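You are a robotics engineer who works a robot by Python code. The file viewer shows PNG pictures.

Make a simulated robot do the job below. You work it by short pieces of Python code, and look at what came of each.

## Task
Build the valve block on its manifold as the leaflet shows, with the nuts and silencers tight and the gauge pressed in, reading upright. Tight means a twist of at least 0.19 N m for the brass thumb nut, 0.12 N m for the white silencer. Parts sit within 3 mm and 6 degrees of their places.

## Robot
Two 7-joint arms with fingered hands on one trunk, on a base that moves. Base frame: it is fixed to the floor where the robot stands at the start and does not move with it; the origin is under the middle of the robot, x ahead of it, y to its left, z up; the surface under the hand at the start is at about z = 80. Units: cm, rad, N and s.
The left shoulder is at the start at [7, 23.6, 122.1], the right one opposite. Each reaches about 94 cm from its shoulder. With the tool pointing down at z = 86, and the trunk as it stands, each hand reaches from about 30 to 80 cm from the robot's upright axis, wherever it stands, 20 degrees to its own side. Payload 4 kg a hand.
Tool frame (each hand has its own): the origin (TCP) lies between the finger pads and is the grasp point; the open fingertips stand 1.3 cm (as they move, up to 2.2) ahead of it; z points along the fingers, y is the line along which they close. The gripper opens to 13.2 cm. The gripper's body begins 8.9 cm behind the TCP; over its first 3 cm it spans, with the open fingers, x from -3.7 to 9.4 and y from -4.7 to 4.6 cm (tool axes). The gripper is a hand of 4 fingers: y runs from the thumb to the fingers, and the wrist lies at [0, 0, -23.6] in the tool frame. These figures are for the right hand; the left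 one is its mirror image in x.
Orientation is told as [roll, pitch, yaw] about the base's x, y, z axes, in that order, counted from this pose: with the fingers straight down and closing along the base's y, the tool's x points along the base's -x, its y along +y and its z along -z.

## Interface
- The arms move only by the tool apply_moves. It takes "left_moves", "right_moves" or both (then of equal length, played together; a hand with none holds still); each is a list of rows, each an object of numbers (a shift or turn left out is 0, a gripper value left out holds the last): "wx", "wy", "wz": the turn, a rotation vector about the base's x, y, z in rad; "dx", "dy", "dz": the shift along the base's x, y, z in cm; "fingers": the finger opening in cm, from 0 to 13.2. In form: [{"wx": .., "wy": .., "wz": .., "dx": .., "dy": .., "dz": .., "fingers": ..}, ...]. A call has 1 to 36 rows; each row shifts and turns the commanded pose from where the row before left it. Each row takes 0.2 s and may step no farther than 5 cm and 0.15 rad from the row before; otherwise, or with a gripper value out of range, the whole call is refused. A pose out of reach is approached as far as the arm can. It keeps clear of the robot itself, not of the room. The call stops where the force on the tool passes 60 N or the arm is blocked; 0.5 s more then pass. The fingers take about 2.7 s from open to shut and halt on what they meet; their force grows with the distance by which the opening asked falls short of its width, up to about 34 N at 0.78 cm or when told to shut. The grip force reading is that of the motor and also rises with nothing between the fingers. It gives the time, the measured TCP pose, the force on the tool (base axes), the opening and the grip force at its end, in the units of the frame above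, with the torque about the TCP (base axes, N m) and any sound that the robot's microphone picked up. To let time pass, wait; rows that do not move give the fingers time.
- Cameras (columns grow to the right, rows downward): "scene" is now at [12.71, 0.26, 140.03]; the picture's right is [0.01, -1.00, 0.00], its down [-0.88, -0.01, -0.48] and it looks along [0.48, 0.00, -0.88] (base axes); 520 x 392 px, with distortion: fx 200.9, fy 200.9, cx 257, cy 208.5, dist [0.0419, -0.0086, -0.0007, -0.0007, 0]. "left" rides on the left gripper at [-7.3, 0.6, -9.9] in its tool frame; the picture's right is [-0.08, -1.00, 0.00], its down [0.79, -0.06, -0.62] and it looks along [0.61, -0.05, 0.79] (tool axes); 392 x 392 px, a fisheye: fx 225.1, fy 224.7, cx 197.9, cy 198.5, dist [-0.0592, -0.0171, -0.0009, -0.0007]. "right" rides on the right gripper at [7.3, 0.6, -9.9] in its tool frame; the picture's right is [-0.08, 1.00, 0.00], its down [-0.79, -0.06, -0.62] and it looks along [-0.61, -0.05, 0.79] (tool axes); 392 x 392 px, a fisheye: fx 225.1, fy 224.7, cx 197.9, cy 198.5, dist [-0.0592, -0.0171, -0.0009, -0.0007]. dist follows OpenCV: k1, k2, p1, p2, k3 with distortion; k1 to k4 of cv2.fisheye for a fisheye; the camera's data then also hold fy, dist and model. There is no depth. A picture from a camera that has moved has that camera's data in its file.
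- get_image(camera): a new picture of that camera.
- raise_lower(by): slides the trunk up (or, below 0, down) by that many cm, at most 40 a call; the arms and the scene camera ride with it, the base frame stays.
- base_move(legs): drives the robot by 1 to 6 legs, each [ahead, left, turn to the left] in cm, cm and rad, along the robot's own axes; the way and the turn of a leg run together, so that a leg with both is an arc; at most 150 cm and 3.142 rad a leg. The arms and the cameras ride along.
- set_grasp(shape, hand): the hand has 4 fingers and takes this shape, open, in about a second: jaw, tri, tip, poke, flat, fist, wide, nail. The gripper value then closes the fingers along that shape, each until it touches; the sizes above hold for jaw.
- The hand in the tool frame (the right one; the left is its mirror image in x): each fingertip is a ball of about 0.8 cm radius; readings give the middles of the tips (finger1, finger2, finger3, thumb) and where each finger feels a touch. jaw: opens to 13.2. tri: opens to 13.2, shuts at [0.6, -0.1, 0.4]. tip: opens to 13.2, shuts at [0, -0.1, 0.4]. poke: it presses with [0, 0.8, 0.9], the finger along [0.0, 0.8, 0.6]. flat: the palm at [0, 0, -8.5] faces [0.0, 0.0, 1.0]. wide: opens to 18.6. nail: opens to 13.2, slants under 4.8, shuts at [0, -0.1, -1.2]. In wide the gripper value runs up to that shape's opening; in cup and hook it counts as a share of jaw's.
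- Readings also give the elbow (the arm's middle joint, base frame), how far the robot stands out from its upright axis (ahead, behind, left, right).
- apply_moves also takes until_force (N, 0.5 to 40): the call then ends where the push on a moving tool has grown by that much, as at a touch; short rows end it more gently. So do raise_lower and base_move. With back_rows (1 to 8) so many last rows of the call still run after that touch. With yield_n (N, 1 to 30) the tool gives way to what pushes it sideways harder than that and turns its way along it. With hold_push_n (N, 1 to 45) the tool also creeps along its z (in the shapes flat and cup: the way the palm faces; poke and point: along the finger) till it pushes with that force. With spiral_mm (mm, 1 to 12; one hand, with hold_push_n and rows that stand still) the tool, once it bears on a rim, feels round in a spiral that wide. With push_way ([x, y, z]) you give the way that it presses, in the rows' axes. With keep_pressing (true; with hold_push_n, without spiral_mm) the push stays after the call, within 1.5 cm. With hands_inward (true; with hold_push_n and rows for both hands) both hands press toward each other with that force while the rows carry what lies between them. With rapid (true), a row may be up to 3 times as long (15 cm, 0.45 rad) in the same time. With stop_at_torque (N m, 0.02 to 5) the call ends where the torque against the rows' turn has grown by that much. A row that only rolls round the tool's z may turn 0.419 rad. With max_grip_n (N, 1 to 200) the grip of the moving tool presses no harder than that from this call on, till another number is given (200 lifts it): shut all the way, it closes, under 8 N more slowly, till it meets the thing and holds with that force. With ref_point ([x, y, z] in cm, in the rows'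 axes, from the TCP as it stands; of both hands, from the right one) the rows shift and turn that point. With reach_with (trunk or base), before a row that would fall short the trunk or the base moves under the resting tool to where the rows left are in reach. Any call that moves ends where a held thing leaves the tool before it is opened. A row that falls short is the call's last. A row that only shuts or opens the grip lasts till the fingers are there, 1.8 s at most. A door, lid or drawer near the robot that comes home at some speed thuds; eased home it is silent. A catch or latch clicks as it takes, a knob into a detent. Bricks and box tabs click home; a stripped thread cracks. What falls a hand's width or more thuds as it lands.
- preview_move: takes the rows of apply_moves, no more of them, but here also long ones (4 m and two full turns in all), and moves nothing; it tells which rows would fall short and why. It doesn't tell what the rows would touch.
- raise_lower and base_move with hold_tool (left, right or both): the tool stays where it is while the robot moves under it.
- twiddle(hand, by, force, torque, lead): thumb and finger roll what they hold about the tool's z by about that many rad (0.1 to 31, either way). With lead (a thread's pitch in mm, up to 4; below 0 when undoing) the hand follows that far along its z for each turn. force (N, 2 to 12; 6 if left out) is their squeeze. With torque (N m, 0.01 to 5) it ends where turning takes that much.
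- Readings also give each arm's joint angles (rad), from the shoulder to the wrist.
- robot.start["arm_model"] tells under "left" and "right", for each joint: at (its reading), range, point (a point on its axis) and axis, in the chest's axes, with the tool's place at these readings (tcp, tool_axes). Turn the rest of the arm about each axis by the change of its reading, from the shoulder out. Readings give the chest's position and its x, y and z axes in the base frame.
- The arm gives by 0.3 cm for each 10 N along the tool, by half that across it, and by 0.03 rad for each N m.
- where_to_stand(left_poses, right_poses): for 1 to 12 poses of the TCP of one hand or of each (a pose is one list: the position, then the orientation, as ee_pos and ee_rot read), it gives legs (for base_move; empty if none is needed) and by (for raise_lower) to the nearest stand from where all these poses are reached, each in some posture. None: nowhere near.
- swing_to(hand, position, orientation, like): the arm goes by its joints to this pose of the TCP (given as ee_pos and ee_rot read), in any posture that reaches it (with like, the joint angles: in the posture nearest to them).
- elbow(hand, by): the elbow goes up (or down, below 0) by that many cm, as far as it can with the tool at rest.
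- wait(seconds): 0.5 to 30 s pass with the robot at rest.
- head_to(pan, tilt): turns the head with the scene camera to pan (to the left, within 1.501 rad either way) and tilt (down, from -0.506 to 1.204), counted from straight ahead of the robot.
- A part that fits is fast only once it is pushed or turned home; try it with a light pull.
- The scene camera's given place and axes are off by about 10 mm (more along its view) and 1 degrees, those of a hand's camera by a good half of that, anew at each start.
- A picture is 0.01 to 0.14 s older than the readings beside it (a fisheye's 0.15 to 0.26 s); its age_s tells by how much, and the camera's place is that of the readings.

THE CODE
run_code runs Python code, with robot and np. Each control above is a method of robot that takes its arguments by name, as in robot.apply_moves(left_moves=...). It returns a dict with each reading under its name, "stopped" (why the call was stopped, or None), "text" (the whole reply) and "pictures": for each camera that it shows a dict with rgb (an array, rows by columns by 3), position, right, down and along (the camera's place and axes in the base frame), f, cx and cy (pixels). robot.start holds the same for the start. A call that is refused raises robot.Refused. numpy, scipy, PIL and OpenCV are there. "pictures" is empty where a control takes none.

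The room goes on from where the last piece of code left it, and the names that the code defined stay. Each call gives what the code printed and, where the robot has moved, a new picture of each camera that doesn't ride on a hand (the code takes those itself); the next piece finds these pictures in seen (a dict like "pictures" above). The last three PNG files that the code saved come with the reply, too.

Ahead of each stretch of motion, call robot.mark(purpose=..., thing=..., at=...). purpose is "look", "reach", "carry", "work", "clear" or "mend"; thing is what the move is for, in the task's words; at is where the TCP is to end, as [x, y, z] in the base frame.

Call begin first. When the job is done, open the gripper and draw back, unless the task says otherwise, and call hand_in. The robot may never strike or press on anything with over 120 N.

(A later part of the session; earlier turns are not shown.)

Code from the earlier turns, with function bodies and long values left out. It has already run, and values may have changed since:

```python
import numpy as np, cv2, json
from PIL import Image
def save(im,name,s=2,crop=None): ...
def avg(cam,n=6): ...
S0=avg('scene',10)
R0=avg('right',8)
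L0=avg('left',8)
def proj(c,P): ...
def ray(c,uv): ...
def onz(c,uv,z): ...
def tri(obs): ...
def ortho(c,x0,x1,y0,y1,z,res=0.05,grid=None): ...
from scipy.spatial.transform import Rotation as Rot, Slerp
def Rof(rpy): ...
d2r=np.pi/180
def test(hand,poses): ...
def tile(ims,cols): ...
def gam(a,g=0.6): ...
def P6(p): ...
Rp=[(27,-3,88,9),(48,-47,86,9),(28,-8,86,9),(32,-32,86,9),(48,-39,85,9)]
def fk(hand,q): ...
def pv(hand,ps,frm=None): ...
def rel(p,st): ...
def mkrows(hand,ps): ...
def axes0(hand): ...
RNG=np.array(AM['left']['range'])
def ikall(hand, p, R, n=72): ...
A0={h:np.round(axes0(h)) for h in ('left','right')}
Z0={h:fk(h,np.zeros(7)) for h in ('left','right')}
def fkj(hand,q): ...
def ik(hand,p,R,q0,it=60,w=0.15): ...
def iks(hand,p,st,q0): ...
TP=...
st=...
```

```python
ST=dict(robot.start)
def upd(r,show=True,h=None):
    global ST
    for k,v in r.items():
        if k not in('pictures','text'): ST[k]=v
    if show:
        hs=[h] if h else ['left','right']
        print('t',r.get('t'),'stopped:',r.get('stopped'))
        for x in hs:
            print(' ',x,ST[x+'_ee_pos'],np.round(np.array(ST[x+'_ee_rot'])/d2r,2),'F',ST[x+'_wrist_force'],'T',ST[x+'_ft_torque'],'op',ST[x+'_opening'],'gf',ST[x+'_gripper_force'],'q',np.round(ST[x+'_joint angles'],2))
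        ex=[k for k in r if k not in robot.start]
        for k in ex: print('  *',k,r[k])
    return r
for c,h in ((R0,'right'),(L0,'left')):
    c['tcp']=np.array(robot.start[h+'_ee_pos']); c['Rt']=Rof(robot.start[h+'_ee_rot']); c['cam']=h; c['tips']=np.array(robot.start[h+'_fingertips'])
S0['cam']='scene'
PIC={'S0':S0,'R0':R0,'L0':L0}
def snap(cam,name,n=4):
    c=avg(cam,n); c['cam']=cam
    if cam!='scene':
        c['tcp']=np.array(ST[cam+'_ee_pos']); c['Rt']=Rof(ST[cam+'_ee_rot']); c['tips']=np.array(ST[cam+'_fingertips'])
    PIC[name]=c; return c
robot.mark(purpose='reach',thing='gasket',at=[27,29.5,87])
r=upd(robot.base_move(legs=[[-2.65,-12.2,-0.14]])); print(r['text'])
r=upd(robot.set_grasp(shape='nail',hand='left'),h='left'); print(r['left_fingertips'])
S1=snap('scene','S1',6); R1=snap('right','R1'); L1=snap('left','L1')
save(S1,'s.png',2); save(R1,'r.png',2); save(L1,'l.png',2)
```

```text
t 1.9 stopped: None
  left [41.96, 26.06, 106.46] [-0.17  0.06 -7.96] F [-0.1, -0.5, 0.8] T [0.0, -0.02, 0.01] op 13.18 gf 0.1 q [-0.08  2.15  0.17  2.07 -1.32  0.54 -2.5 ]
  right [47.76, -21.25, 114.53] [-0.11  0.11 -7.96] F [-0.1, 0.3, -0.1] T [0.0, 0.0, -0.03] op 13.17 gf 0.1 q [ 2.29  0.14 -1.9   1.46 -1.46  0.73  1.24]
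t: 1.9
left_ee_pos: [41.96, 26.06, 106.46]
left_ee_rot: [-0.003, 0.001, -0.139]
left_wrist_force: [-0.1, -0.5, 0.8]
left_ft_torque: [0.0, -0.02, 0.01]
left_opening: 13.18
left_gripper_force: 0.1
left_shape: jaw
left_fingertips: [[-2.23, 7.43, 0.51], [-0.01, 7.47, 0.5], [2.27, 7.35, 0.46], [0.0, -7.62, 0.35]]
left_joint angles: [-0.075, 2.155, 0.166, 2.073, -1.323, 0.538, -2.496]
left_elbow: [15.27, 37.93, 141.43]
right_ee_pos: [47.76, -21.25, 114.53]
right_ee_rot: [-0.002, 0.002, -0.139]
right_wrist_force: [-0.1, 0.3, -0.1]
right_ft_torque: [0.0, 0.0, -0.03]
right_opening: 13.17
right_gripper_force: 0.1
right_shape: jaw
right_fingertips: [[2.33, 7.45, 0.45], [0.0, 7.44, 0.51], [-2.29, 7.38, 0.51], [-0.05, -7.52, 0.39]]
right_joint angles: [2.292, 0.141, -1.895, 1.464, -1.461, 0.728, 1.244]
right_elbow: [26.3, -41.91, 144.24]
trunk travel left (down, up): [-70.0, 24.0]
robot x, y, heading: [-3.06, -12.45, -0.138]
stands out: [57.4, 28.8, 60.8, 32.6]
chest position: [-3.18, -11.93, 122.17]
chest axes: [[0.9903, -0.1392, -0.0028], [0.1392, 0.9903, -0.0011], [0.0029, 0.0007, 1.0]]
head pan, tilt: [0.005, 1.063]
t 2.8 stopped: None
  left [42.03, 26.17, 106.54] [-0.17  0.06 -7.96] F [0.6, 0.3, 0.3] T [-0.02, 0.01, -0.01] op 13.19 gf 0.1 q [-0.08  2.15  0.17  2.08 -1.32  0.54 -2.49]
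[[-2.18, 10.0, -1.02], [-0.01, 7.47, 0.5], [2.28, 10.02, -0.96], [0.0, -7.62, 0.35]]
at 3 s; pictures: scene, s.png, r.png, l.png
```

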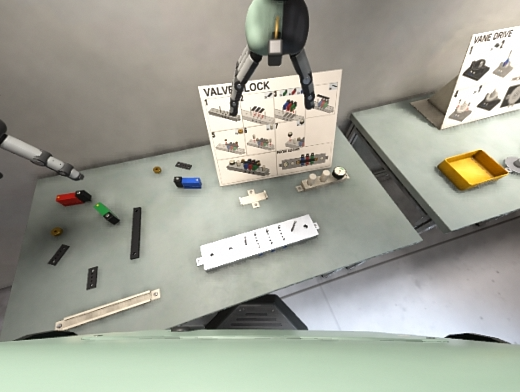

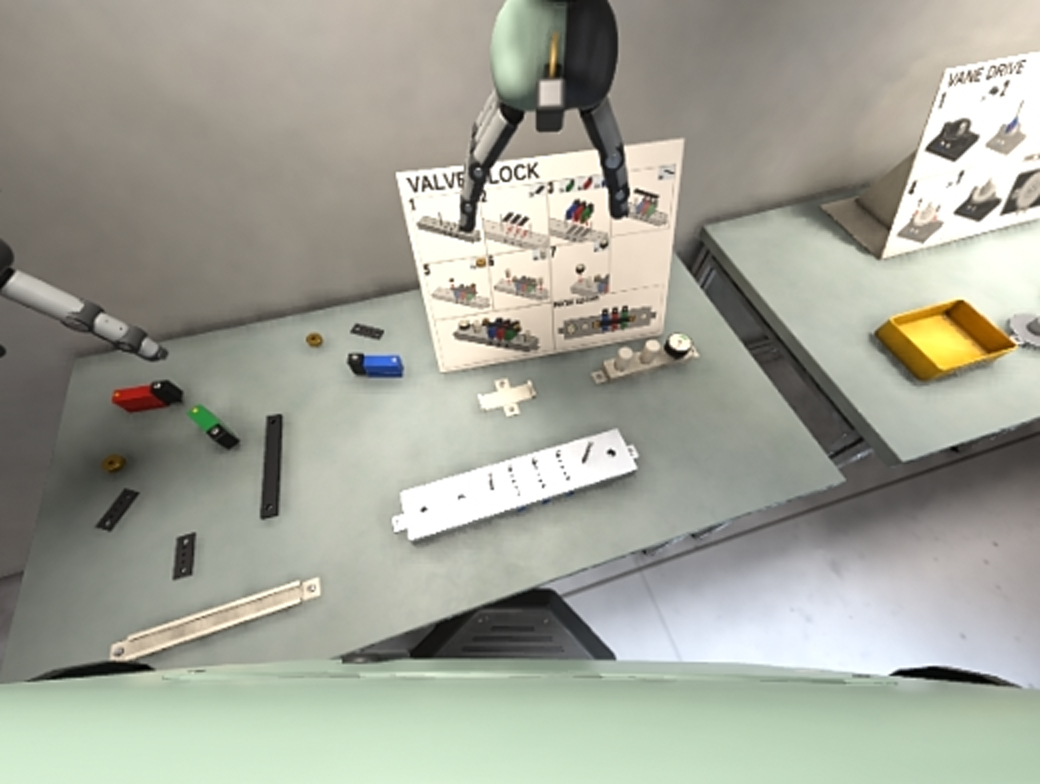

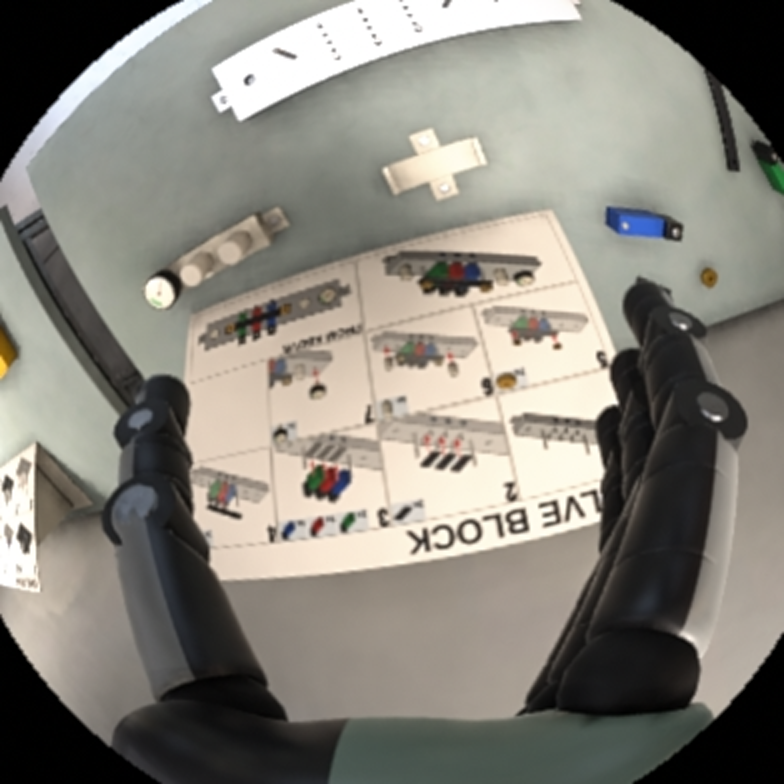

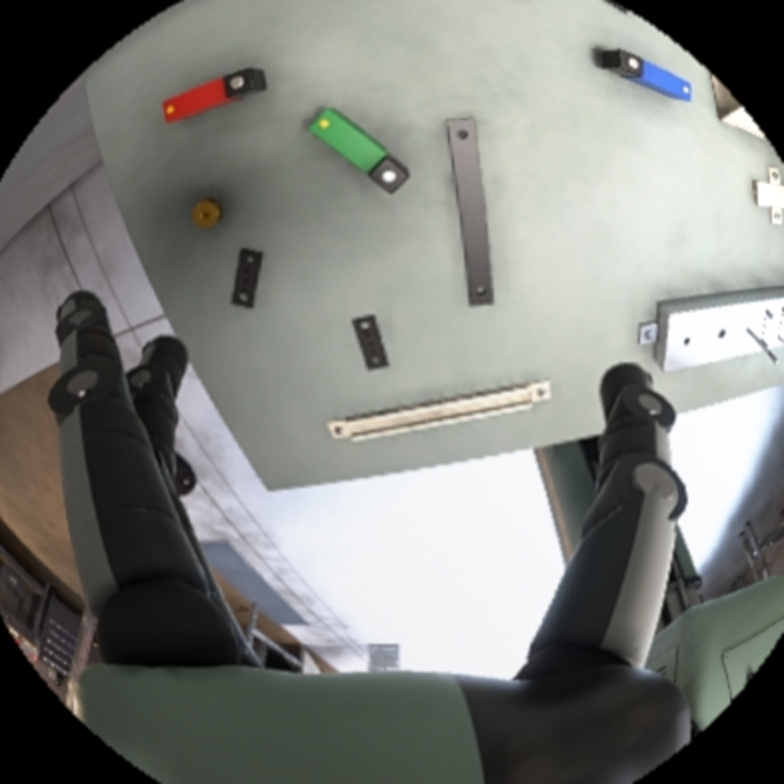

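```python
save(np.ascontiguousarray(R1['rgb'][::-1,::-1]),'r.png',6,(80,100,330,295))
Image.fromarray(tile([gam(ortho(c,10,60,-12,50,80,0.075,5),0.8) for c in (L0,L1)],2)).save('l.png')
save(S1,'s.png',9,(190,205,330,278))
```

```text
at 3 s; pictures: r.png, l.png, s.png
```

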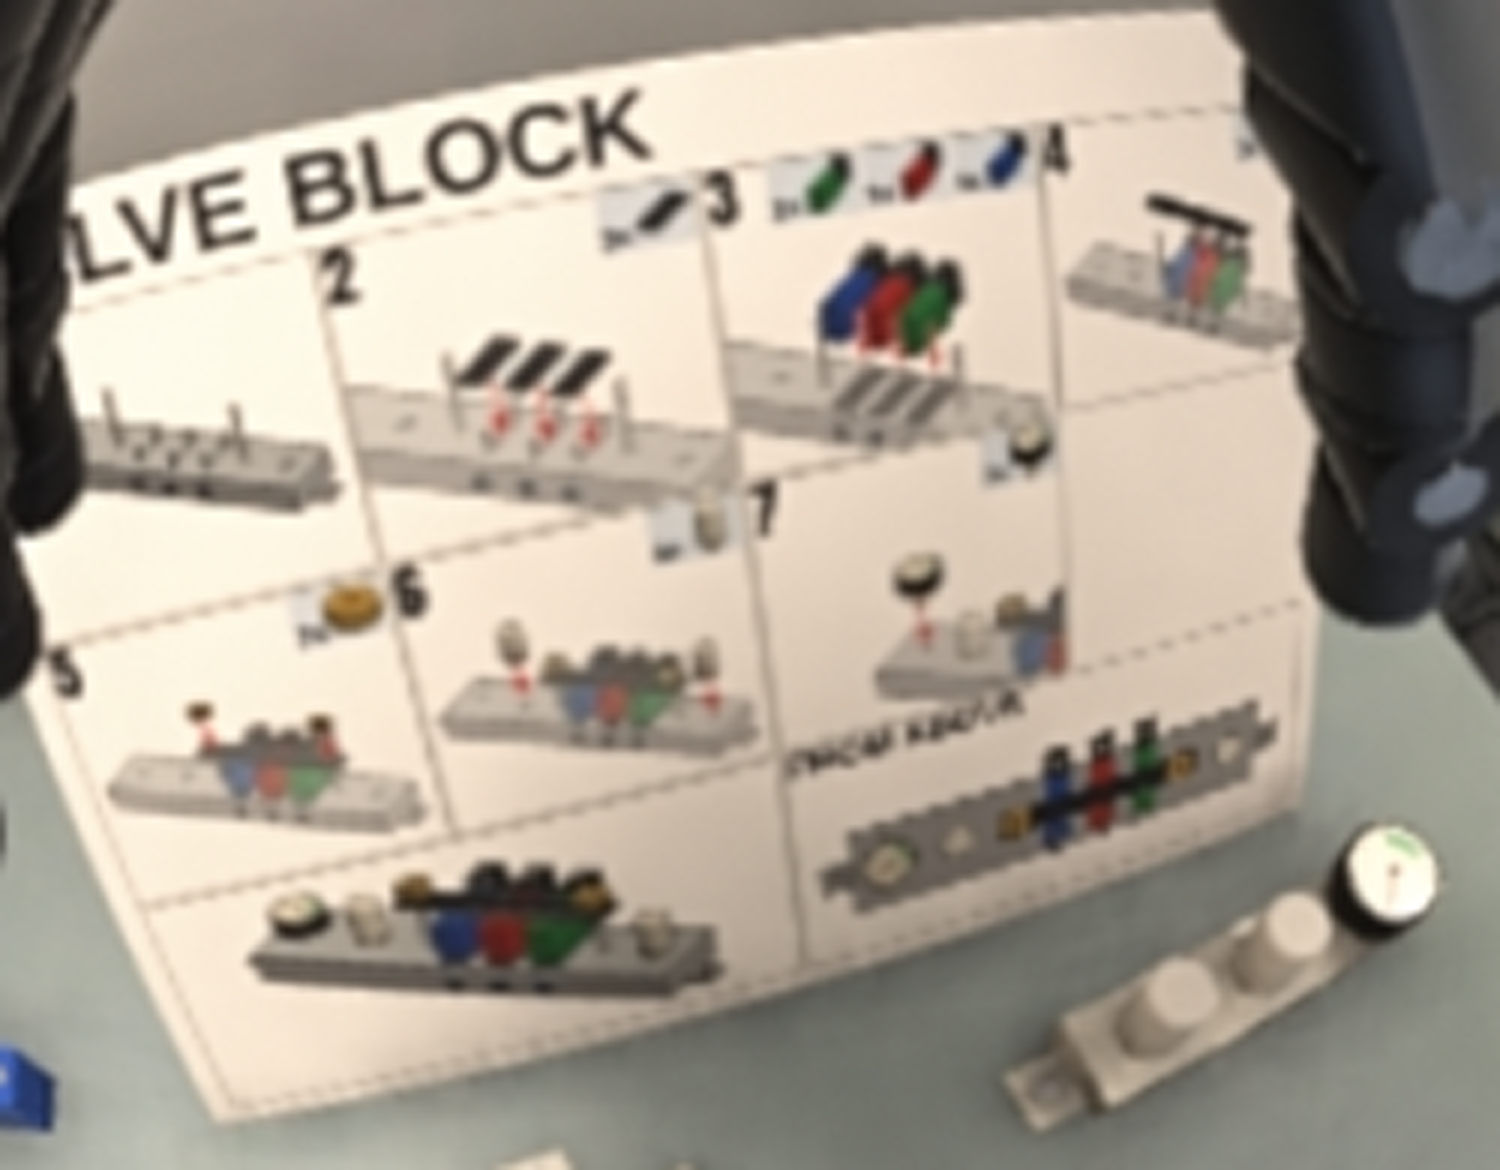

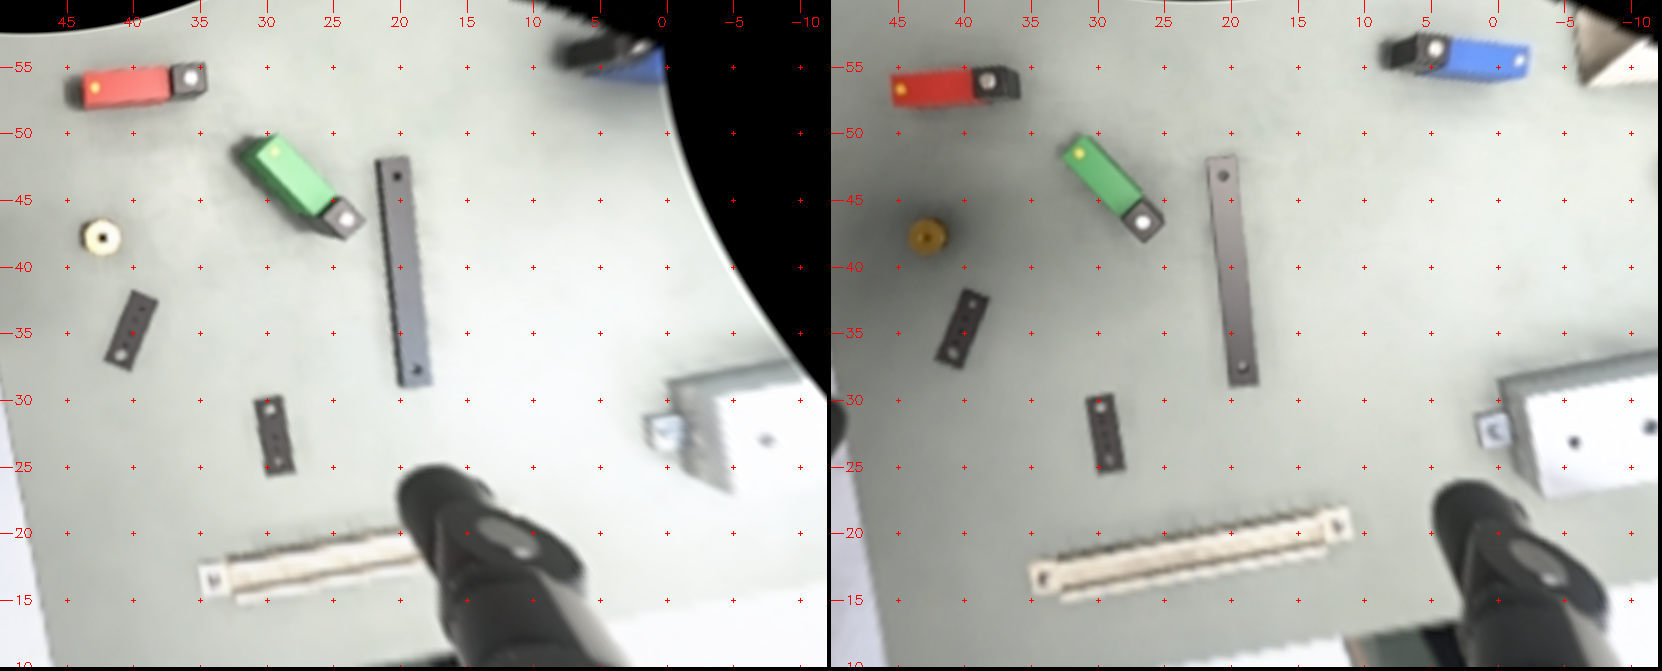

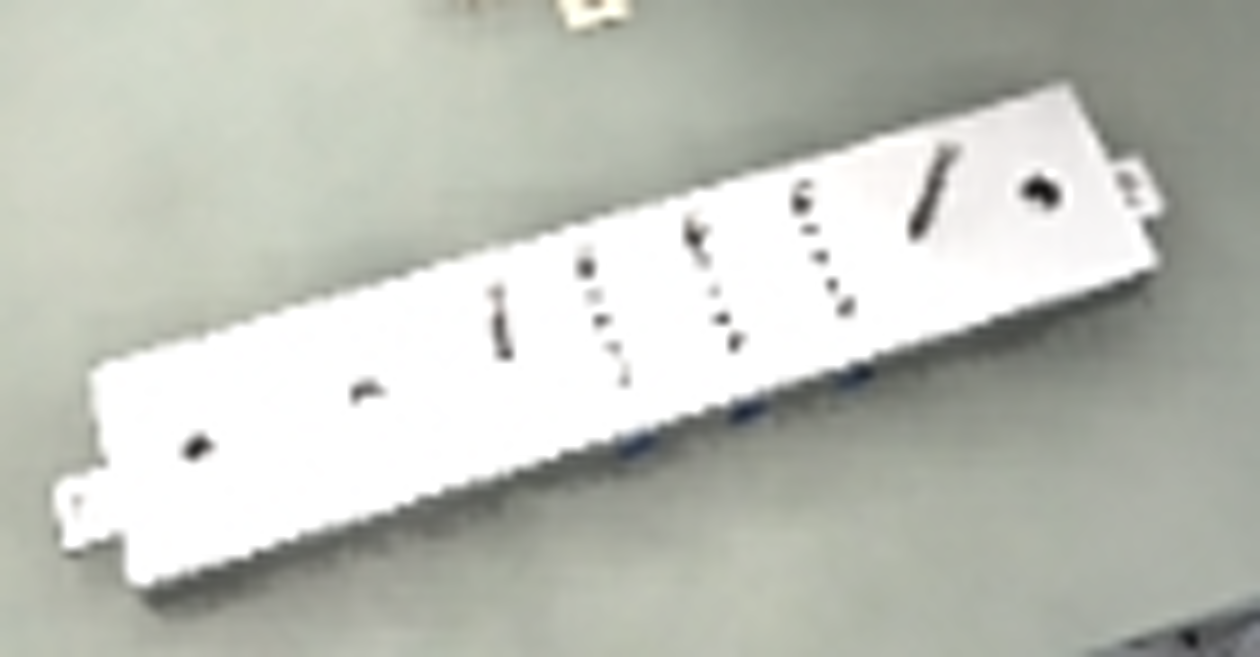

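```python
from scipy.interpolate import PchipInterpolator
def cur(h): return np.array(ST[h+'_ee_pos'],float), Rof(ST[h+'_ee_rot'])
def curyaw(h,near=None):
    y=ST[h+'_ee_rot'][2]/d2r
    return y if near is None else near+((y-near+180)%360-180)
def plan(h,wps,n=None,vmax=4.0,wmax=0.13,fingers=None,ease=True,y0=None):
    """wps: list of (x,y,z,yaw[,R_tilt]) ; yaw in deg, continuous from y0 (current yaw)"""
    p0,R0_=cur(h); y0=curyaw(h,y0 if y0 is not None else wps[0][3])
    def tiltv(R,yaw): return Rot.from_matrix(Rof([0,0,yaw*d2r]).T@R).as_rotvec()
    K=[np.r_[p0,y0,tiltv(R0_,y0)]]+[np.r_[w[:4],w[4] if len(w)>4 else np.zeros(3)] for w in wps]
    K=np.array(K,float)
    seg=[max(np.linalg.norm(b[:3]-a[:3])/vmax,np.hypot((b[3]-a[3])*d2r,np.linalg.norm(b[4:]-a[4:]))/wmax,1e-3) for a,b in zip(K[:-1],K[1:])]
    s=np.r_[0,np.cumsum(seg)]; f=PchipInterpolator(s,K,axis=0)
    N=n or max(1,int(np.ceil(s[-1]*(1.25 if ease else 1))))
    while True:
        u=np.linspace(0,1,N+1)
        if ease and N>2: u=0.55*u+0.45*(3*u**2-2*u**3)
        X=f(u*s[-1]); Rs=[Rof([0,0,x[3]*d2r])@Rot.from_rotvec(x[4:]).as_matrix() for x in X]
        dp=np.diff(X[:,:3],axis=0); dw=np.array([Rot.from_matrix(b@a.T).as_rotvec() for a,b in zip(Rs[:-1],Rs[1:])])
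        if n or (np.linalg.norm(dp,axis=1).max()<4.95 and np.linalg.norm(dw,axis=1).max()<0.148): break
        N+=1
    rows=[dict(dx=float(a[0]),dy=float(a[1]),dz=float(a[2]),wx=float(b[0]),wy=float(b[1]),wz=float(b[2])) for a,b in zip(dp,dw)]
    if fingers is not None:
        for r in rows: r['fingers']=float(fingers)
    return rows
def go(h,wps,show=True,kw={},**k):
    rows=plan(h,wps,**k); return upd(robot.apply_moves(**{h+'_moves':rows},**kw),show,h)
def prev(**k):
    r=robot.preview_move(**k); print([t for t in r['text'].split('\n') if 'fingertips' not in t])
rr=plan('right',[(35,-46,93,99)],y0=0); n=len(rr); print(n)
ll=plan('left',[(27.6,29.4,86.5,8)],n=n,fingers=3.4)
prev(left_moves=ll,right_moves=rr)
```

```text
18
['every row is in reach']
at 3 s; pictures: scene
```

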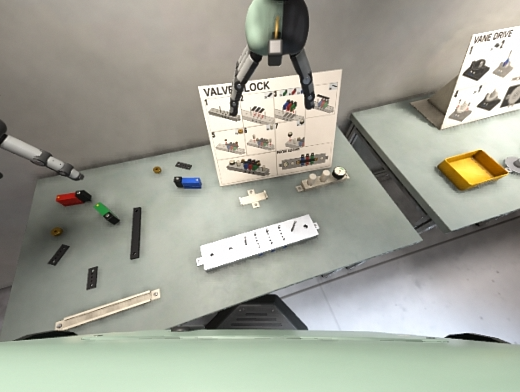

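```python
robot.mark(purpose='reach',thing='gasket',at=[27.6,29.4,86.5])
r=upd(robot.apply_moves(left_moves=ll,right_moves=rr)); print(r['left_fingertips'], r['left_elbow'],r['chest position'])
L2=snap('left','L2'); R2=snap('right','R2'); S2=snap('scene','S2')
save(L2,'l.png',3); save(R2,'r.png',3)
```

```text
t 7.6 stopped: None
  left [27.34, 29.15, 86.59] [0.06 0.11 8.08] F [0.1, -0.3, -0.3] T [0.01, -0.01, -0.03] op 3.5 gf 0.1 q [ 0.28  2.02 -0.83  2.42 -0.91 -0.06 -2.28]
  right [34.91, -46.33, 93.1] [ 6.000e-02 -2.900e-01  9.895e+01] F [-0.1, -0.3, 0.5] T [0.0, -0.01, 0.0] op 13.17 gf 0.1 q [ 2.2   0.94 -2.3   2.19 -1.21  0.18 -0.71]
  * left joints allow a turn about the tool's z of [0.698, -5.236]
  * right joints allow a turn about the tool's z of [3.665, -2.269]
[[-2.26, 10.23, -1.16], [0.0, 2.49, -1.08], [2.37, 10.18, -1.18], [-0.02, -2.64, -1.2]] [9.62, 42.47, 135.56] [-3.2, -12.15, 122.27]
at 8 s; pictures: scene, l.png, r.png
```

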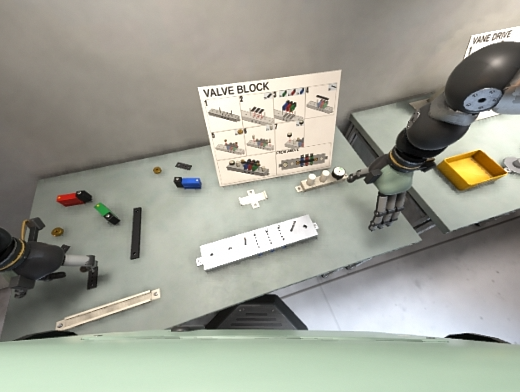

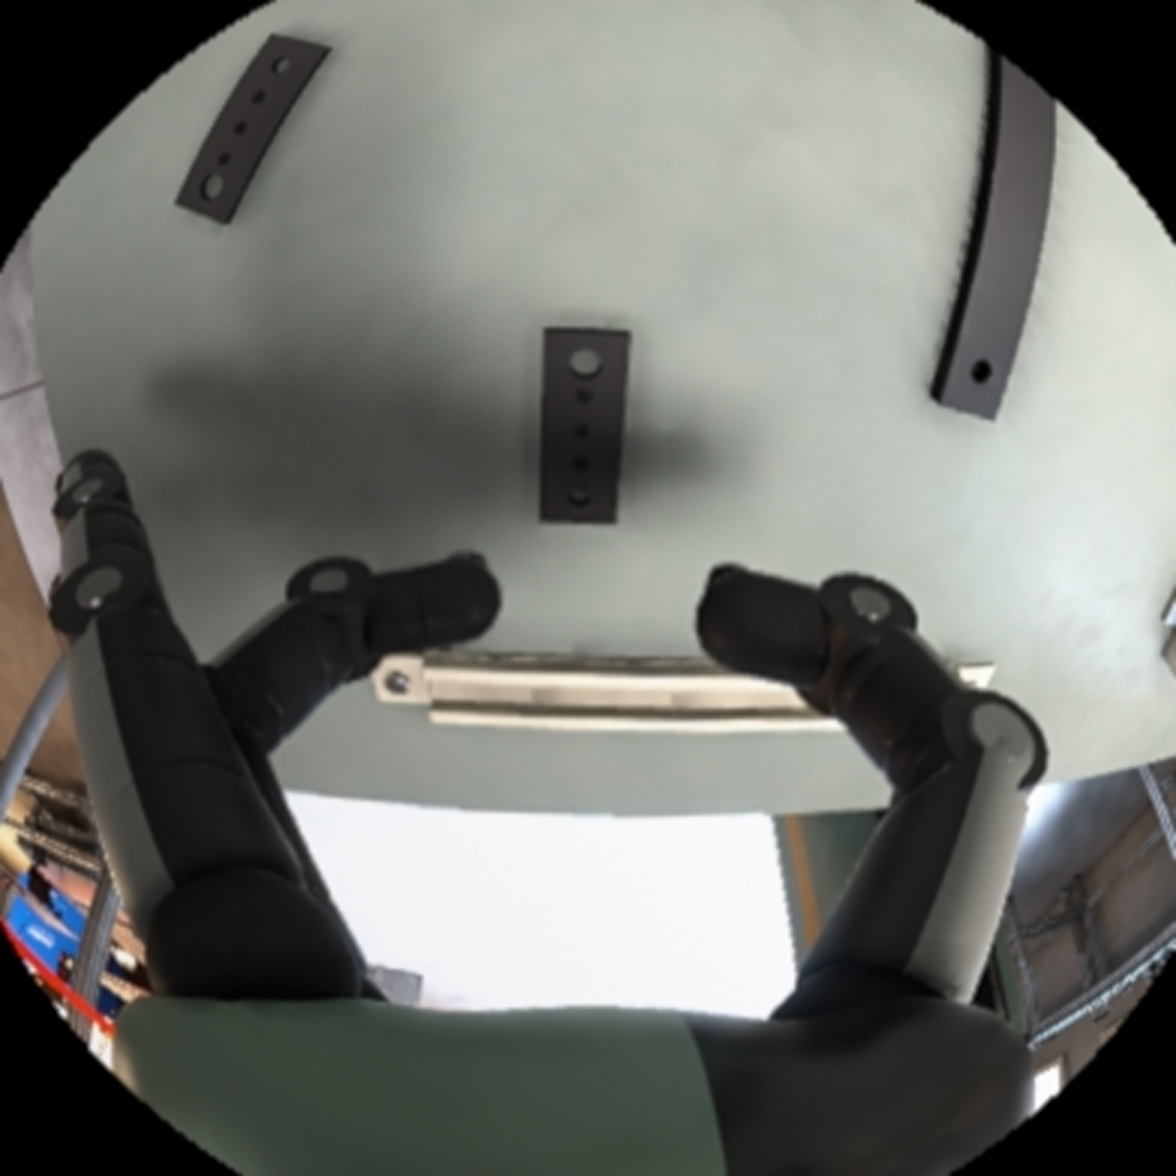

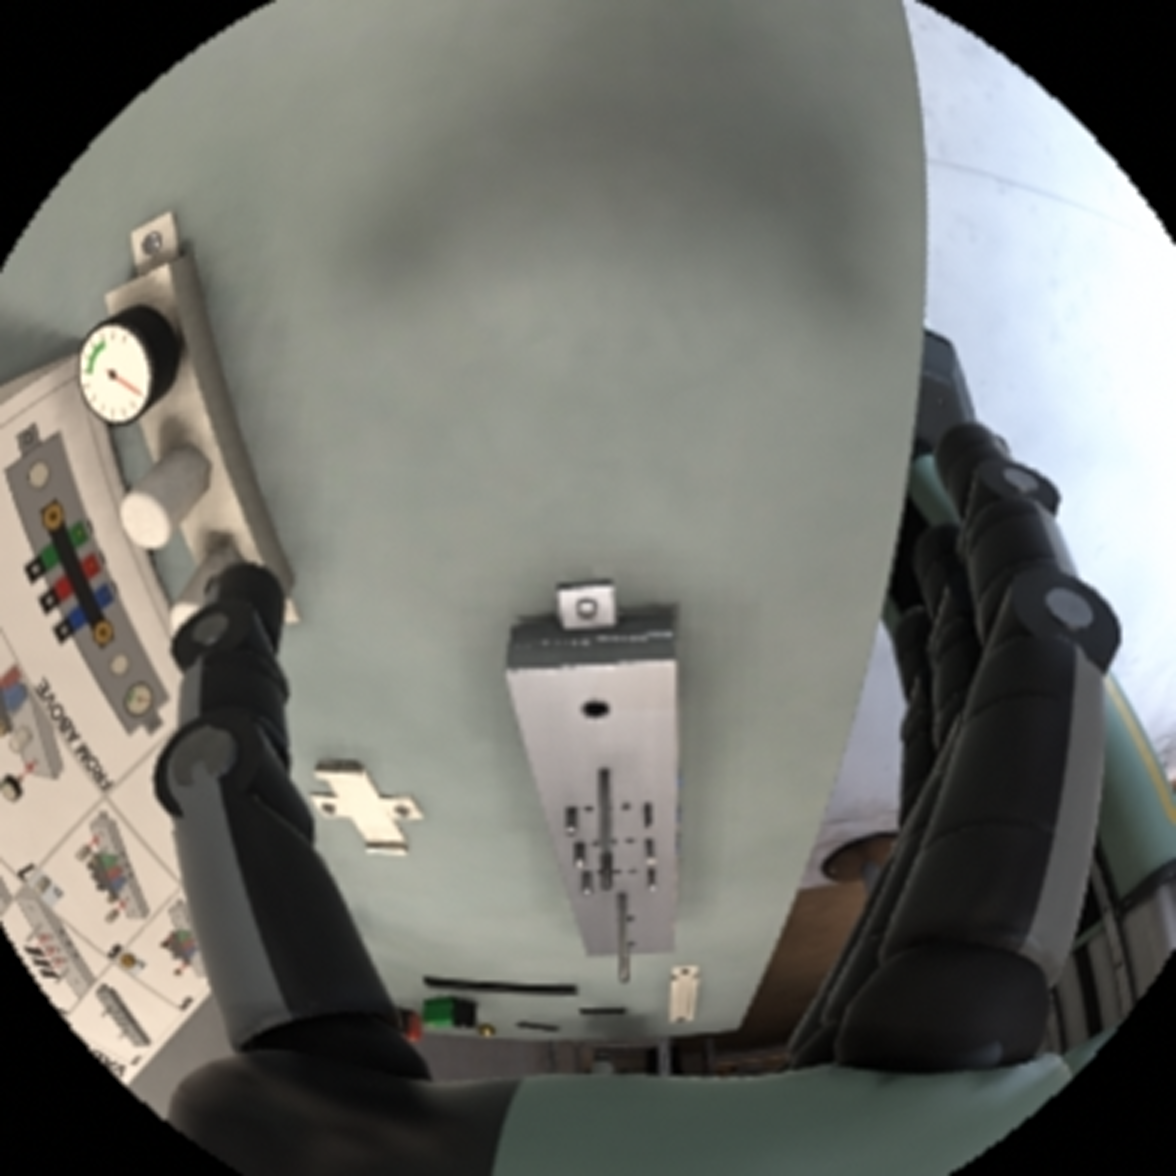

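```python
def planeview(c,O,U,V,ur,vr,res=0.02,grid=1,g=1.0):
    us=np.arange(ur[0],ur[1],res); vs=np.arange(vr[0],vr[1],res)
    VV,UU=np.meshgrid(vs,us,indexing='ij')
    P=np.array(O)+UU.reshape(-1,1)*np.array(U)+VV.reshape(-1,1)*np.array(V)
    uv=proj(c,P).reshape(UU.shape+(2,)).astype(np.float32)
    a=gam(cv2.remap(c['rgb'],uv[...,0],uv[...,1],cv2.INTER_CUBIC),g)
    if grid:
        for v in np.arange(np.ceil(vr[0]/grid)*grid,vr[1],grid):
            r=int(round((v-vr[0])/res)); cv2.putText(a,'%g'%v,(2,r+4),0,0.4,(255,0,0),1)
            for u in np.arange(np.ceil(ur[0]/grid)*grid,ur[1],grid):
                cv2.drawMarker(a,(int(round((u-ur[0])/res)),r),(255,0,0),cv2.MARKER_CROSS,4,1)
        for u in np.arange(np.ceil(ur[0]/grid)*grid,ur[1],grid): cv2.putText(a,'%g'%u,(int(round((u-ur[0])/res))-6,12),0,0.4,(255,0,0),1)
    return a
c=L2
Image.fromarray(planeview(c,c['tcp'],c['Rt'][:,1],c['Rt'][:,2],(-10,12),(-10,2),0.018,1,0.6)).save('l.png')
save(R2,'r.png',9,(160,185,245,335))
Image.fromarray(gam(ortho(L2,23,32,25,34,80.2,0.012,1),0.6)).save('g.png')
```

```text
at 8 s; pictures: l.png, r.png, g.png
```

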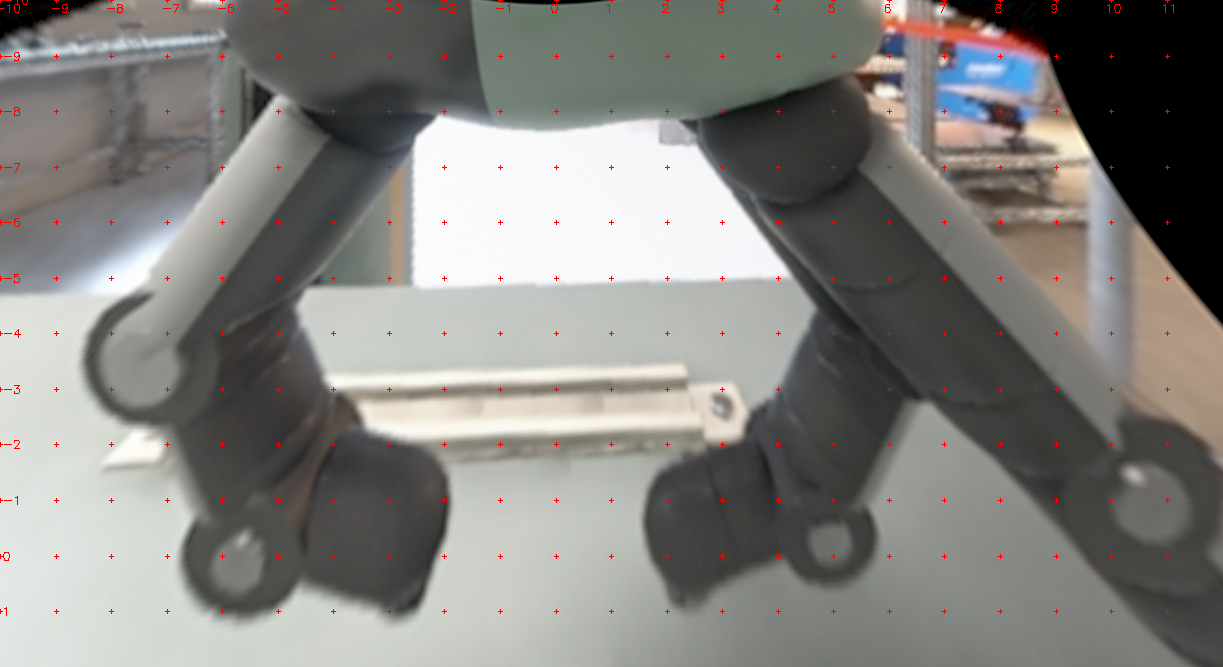

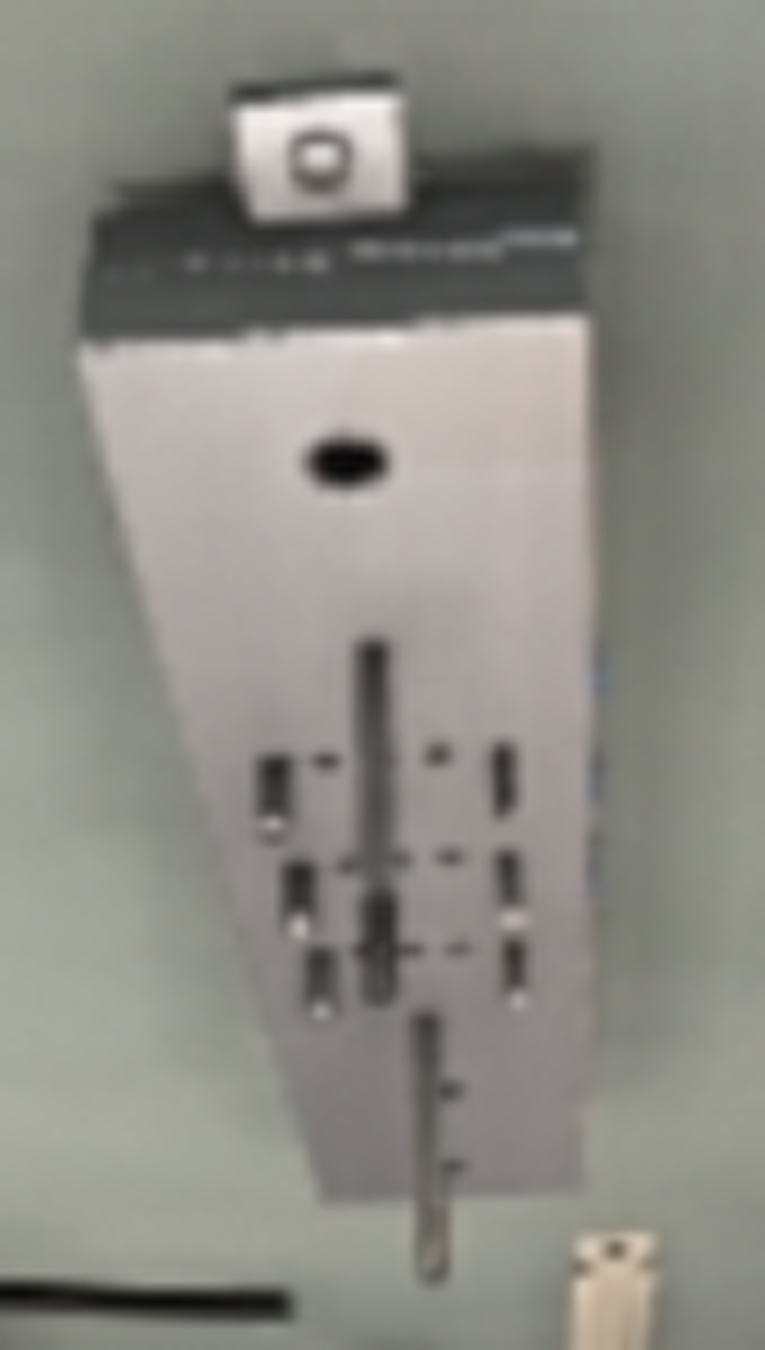

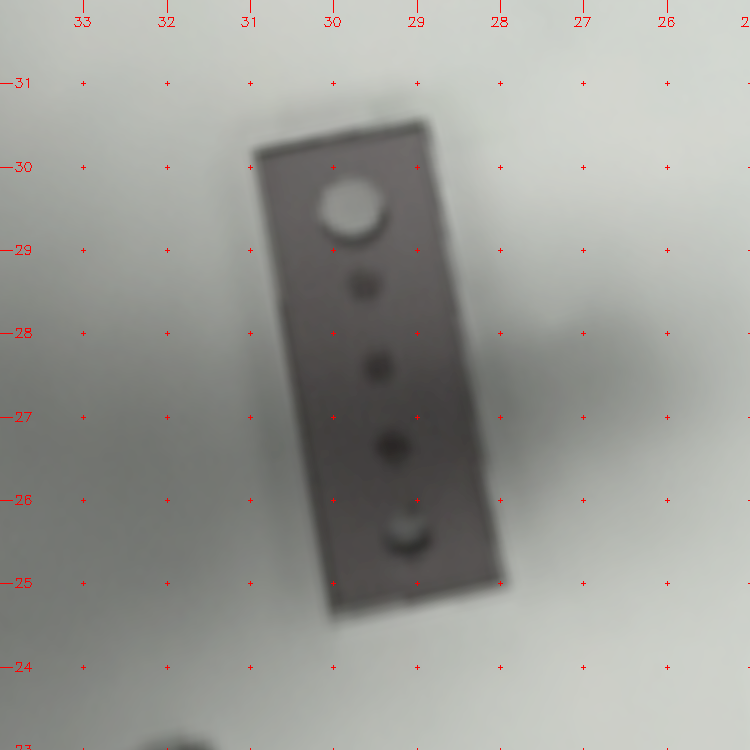

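```python
a=gam(L2['rgb'],0.5)
i1=cv2.resize(a[170:235,85:180],None,fx=7,fy=7,interpolation=cv2.INTER_CUBIC)
i2=cv2.resize(a[175:240,225:320],None,fx=7,fy=7,interpolation=cv2.INTER_CUBIC)
b=gam(L1['rgb'],0.5)
i3=cv2.resize(b[140:205,15:110],None,fx=7,fy=7,interpolation=cv2.INTER_CUBIC)
i4=cv2.resize(b[172:237,270:365],None,fx=7,fy=7,interpolation=cv2.INTER_CUBIC)
Image.fromarray(tile([i1,i2,i3,i4],2)).save('l.png')
save(gam(S2['rgb'],0.6),'s.png',9,(10,240,120,310))
def pz(u,v,x0,y0,s): return (x0+(u+.5)/s-.5,y0+(v+.5)/s-.5)
r2=lambda u,v:pz(u,v,160,185,9); s1=lambda u,v:pz(u,v,190,205,9); s0=lambda u,v:pz(u,v,245,175,8)
F={'sil2':[(R2,r2(347,463)),(S1,s1(1042,191)),(S0,s0(986,568))],
'stud2b':[(R2,r2(372,645)),(S1,s1(915,234)),(S0,s0(864,590))],
'stud2t':[(R2,r2(380,995)),(S1,s1(949,150)),(S0,s0(952,523))],
'stud1b':[(R2,r2(426,1015)),(S1,s1(505,355)),(S0,s0(476,655))],
'stud1t':[(R2,r2(432,1270)),(S1,s1(497,288)),(S0,s0(522,595))],
'p3fb':[(R2,r2(273,763)),(S1,s1(800,207)),(S0,s0(753,550))],
'p3ft':[(R2,r2(272,830)),(S1,s1(806,188)),(S0,s0(768,535))],
'p3nb':[(R2,r2(502,748)),(S1,s1(843,310)),(S0,s0(797,658))],
'p2nb':[(R2,r2(508,855)),(S1,s1(733,346)),(S0,s0(693,675))],
'p1nb':[(R2,r2(513,945)),(S1,s1(624,383)),(S0,s0(590,692))],
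'gauge':[(R2,r2(453,1166)),(S1,s1(197,447)),(S0,s0(201,696))],
'sil1':[(R2,r2(450,1090)),(S1,s1(366,392)),(S0,s0(351,670))]}
for k,o in F.items():
    P,e=tri(o); print(k,P.round(2),np.array(e).tolist())
```

```text
sil2 [ 32.75 -31.94  82.83] [[7.3, -2.1], [-0.3, -1.1], [-1.3, -2.1]]
stud2b [ 31.91 -27.35  82.69] [[7.0, -2.0], [-0.1, -1.5], [-1.4, -2.1]]
stud2t [ 31.97 -27.48  89.32] [[7.3, -2.1], [0.1, -1.7], [-1.6, -1.9]]
stud1b [ 29.47 -13.03  82.53] [[5.1, -1.4], [0.1, -1.3], [-1.2, -2.4]]
stud1t [ 29.51 -13.16  88.96] [[5.5, -1.5], [0.4, -2.0], [-1.6, -2.0]]
p3fb [ 33.39 -23.67  82.7 ] [[6.2, -1.8], [0.0, -1.4], [-1.2, -2.0]]
p3ft [ 33.42 -23.73  84.17] [[6.1, -1.8], [-0.0, -1.4], [-1.1, -2.0]]
p3nb [ 29.42 -24.37  82.72] [[6.2, -1.6], [-0.0, -1.1], [-1.5, -2.3]]
p2nb [ 28.74 -20.55  82.69] [[5.8, -1.5], [0.1, -1.4], [-1.6, -2.2]]
p1nb [ 28.05 -16.8   82.69] [[5.6, -1.5], [0.1, -1.7], [-1.5, -2.1]]
gauge [27.78 -3.   82.45] [[3.7, -0.9], [0.6, -1.4], [-1.4, -1.8]]
sil1 [28.69 -8.47 82.56] [[3.3, -0.8], [0.4, -0.9], [-1.2, -1.7]]
at 8 s; pictures: l.png, s.png
```

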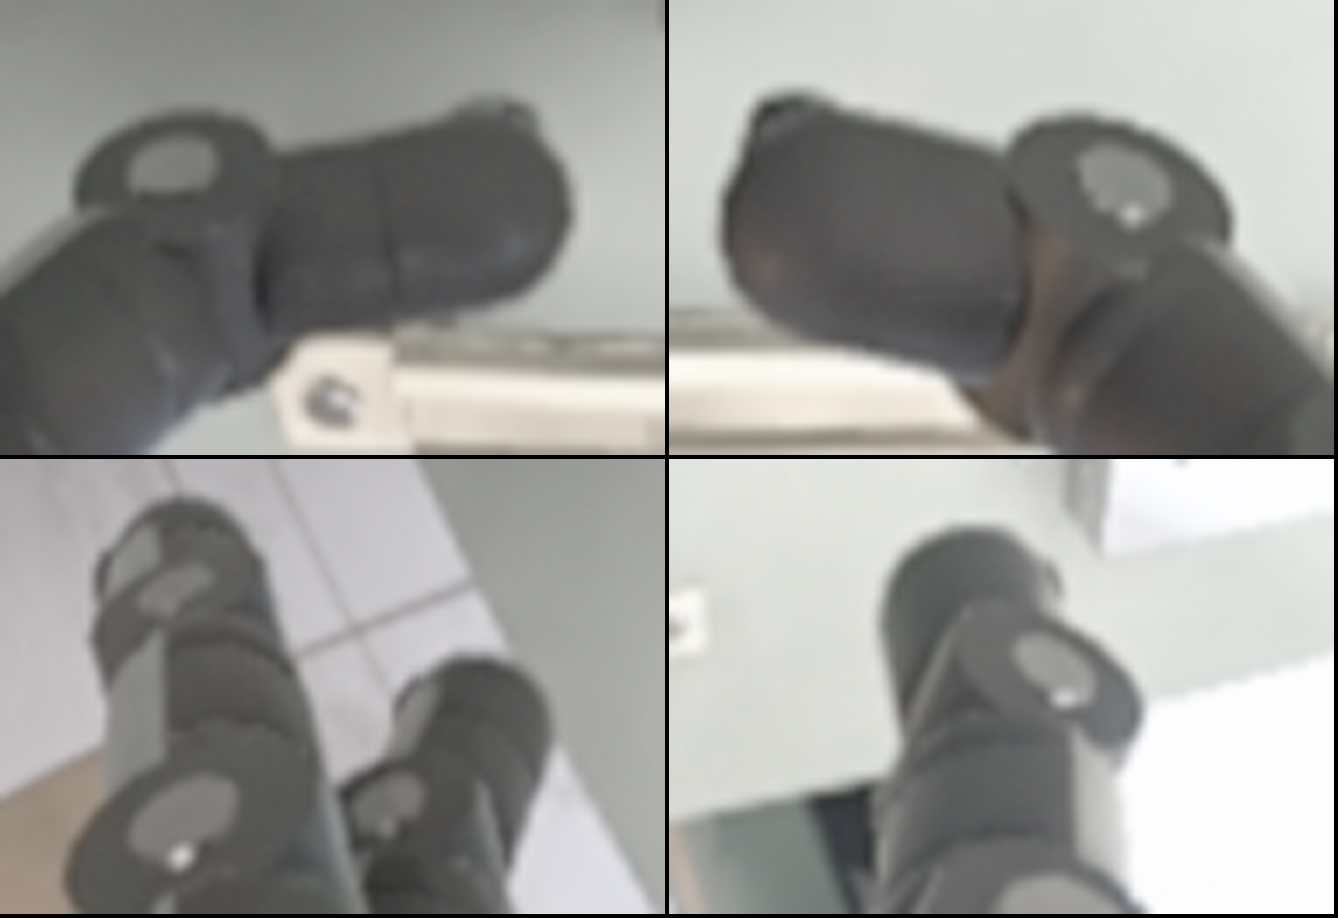

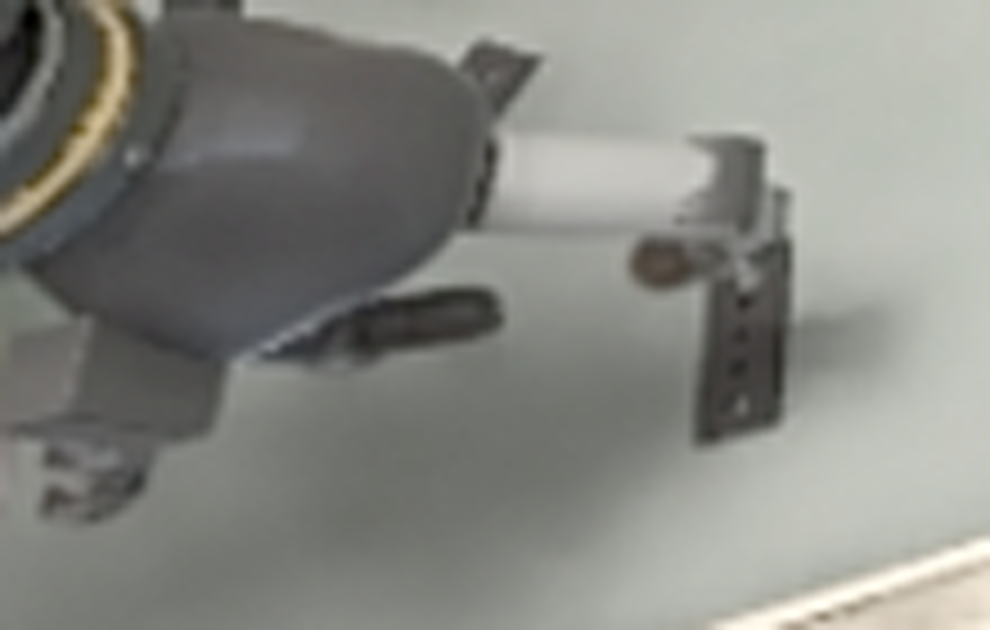

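```python
robot.mark(purpose='reach',thing='gasket',at=[27.6,29.4,84])
r=go('left',[(27.6,29.45,84,9)],fingers=6.2,n=5); print(r['left_fingertips'])
L3=snap('left','L3'); save(gam(L3['rgb'],0.6),'l.png',3)
```

```text
t 8.9 stopped: None
  left [27.73, 29.48, 83.97] [-0.23  0.    8.94] F [0.1, 0.1, 0.3] T [0.01, 0.0, 0.01] op 6.22 gf 0.1 q [ 0.25  1.96 -0.87  2.37 -0.88 -0.12 -2.31]
  * left joints allow a turn about the tool's z of [0.698, -5.236]
[[-2.26, 10.23, -1.16], [-0.03, 3.87, -0.06], [2.37, 10.18, -1.18], [0.01, -4.07, -0.28]]
at 9 s; pictures: scene, l.png
```

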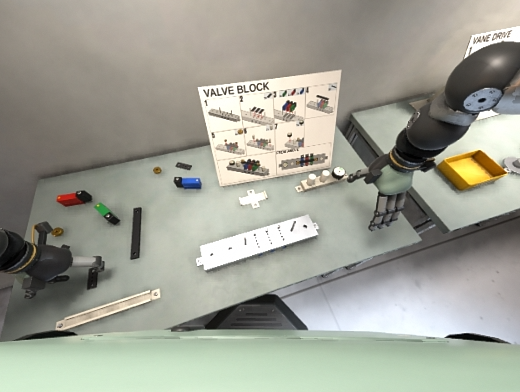

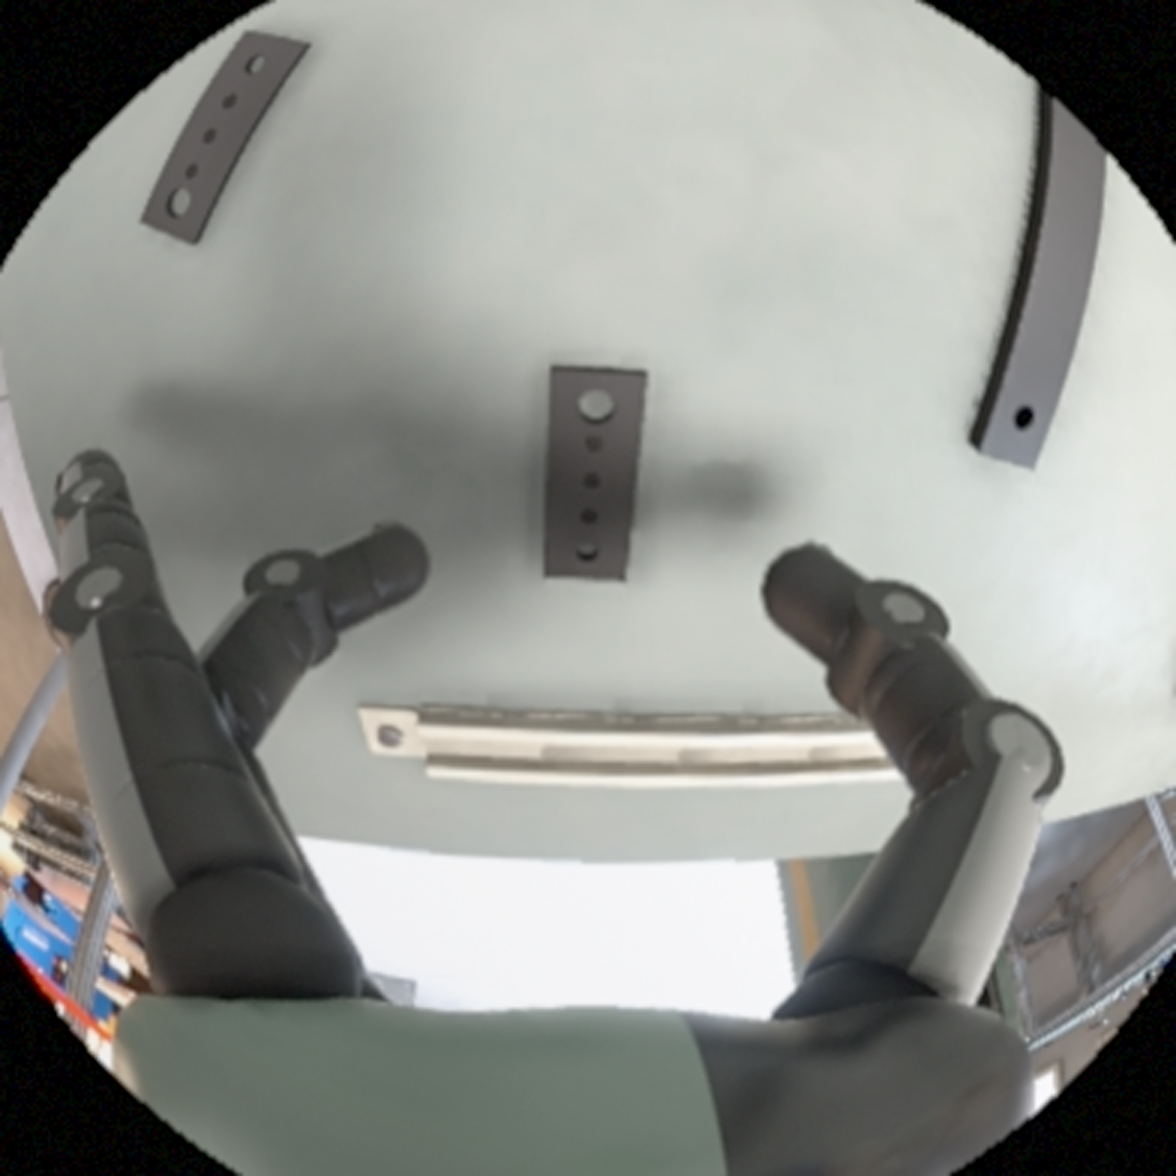

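```python
ims=[]
for c in (L0,L1,L2,L3,S0):
    uv=proj(c,[17,32.5,80.4])[0]; d=np.linalg.norm(c['position']-[17,32.5,80.4]); hw=int(round(4*c['f']/d))
    x0,y0=int(uv[0])-hw,int(uv[1])-hw; s=500/(2*hw)
    ims.append(cv2.resize(c['rgb'][y0:y0+2*hw,x0:x0+2*hw],(500,500),interpolation=cv2.INTER_CUBIC)); print(x0,y0,s)
ims.append(cv2.resize(R2['rgb'][315:347,212:244],(500,500),interpolation=cv2.INTER_CUBIC))
Image.fromarray(tile(ims,3)).save('l.png')
Image.fromarray(tile([gam(ortho(c,12,24,24,37,80,0.02,1),1.3) for c in (L1,L3)],2)).save('g.png')
```

```text
224 188 13.157894736842104
157 196 13.88888888888889
106 192 6.578947368421052
102 209 6.25
122 290 20.833333333333332
at 9 s; pictures: l.png, g.png
```

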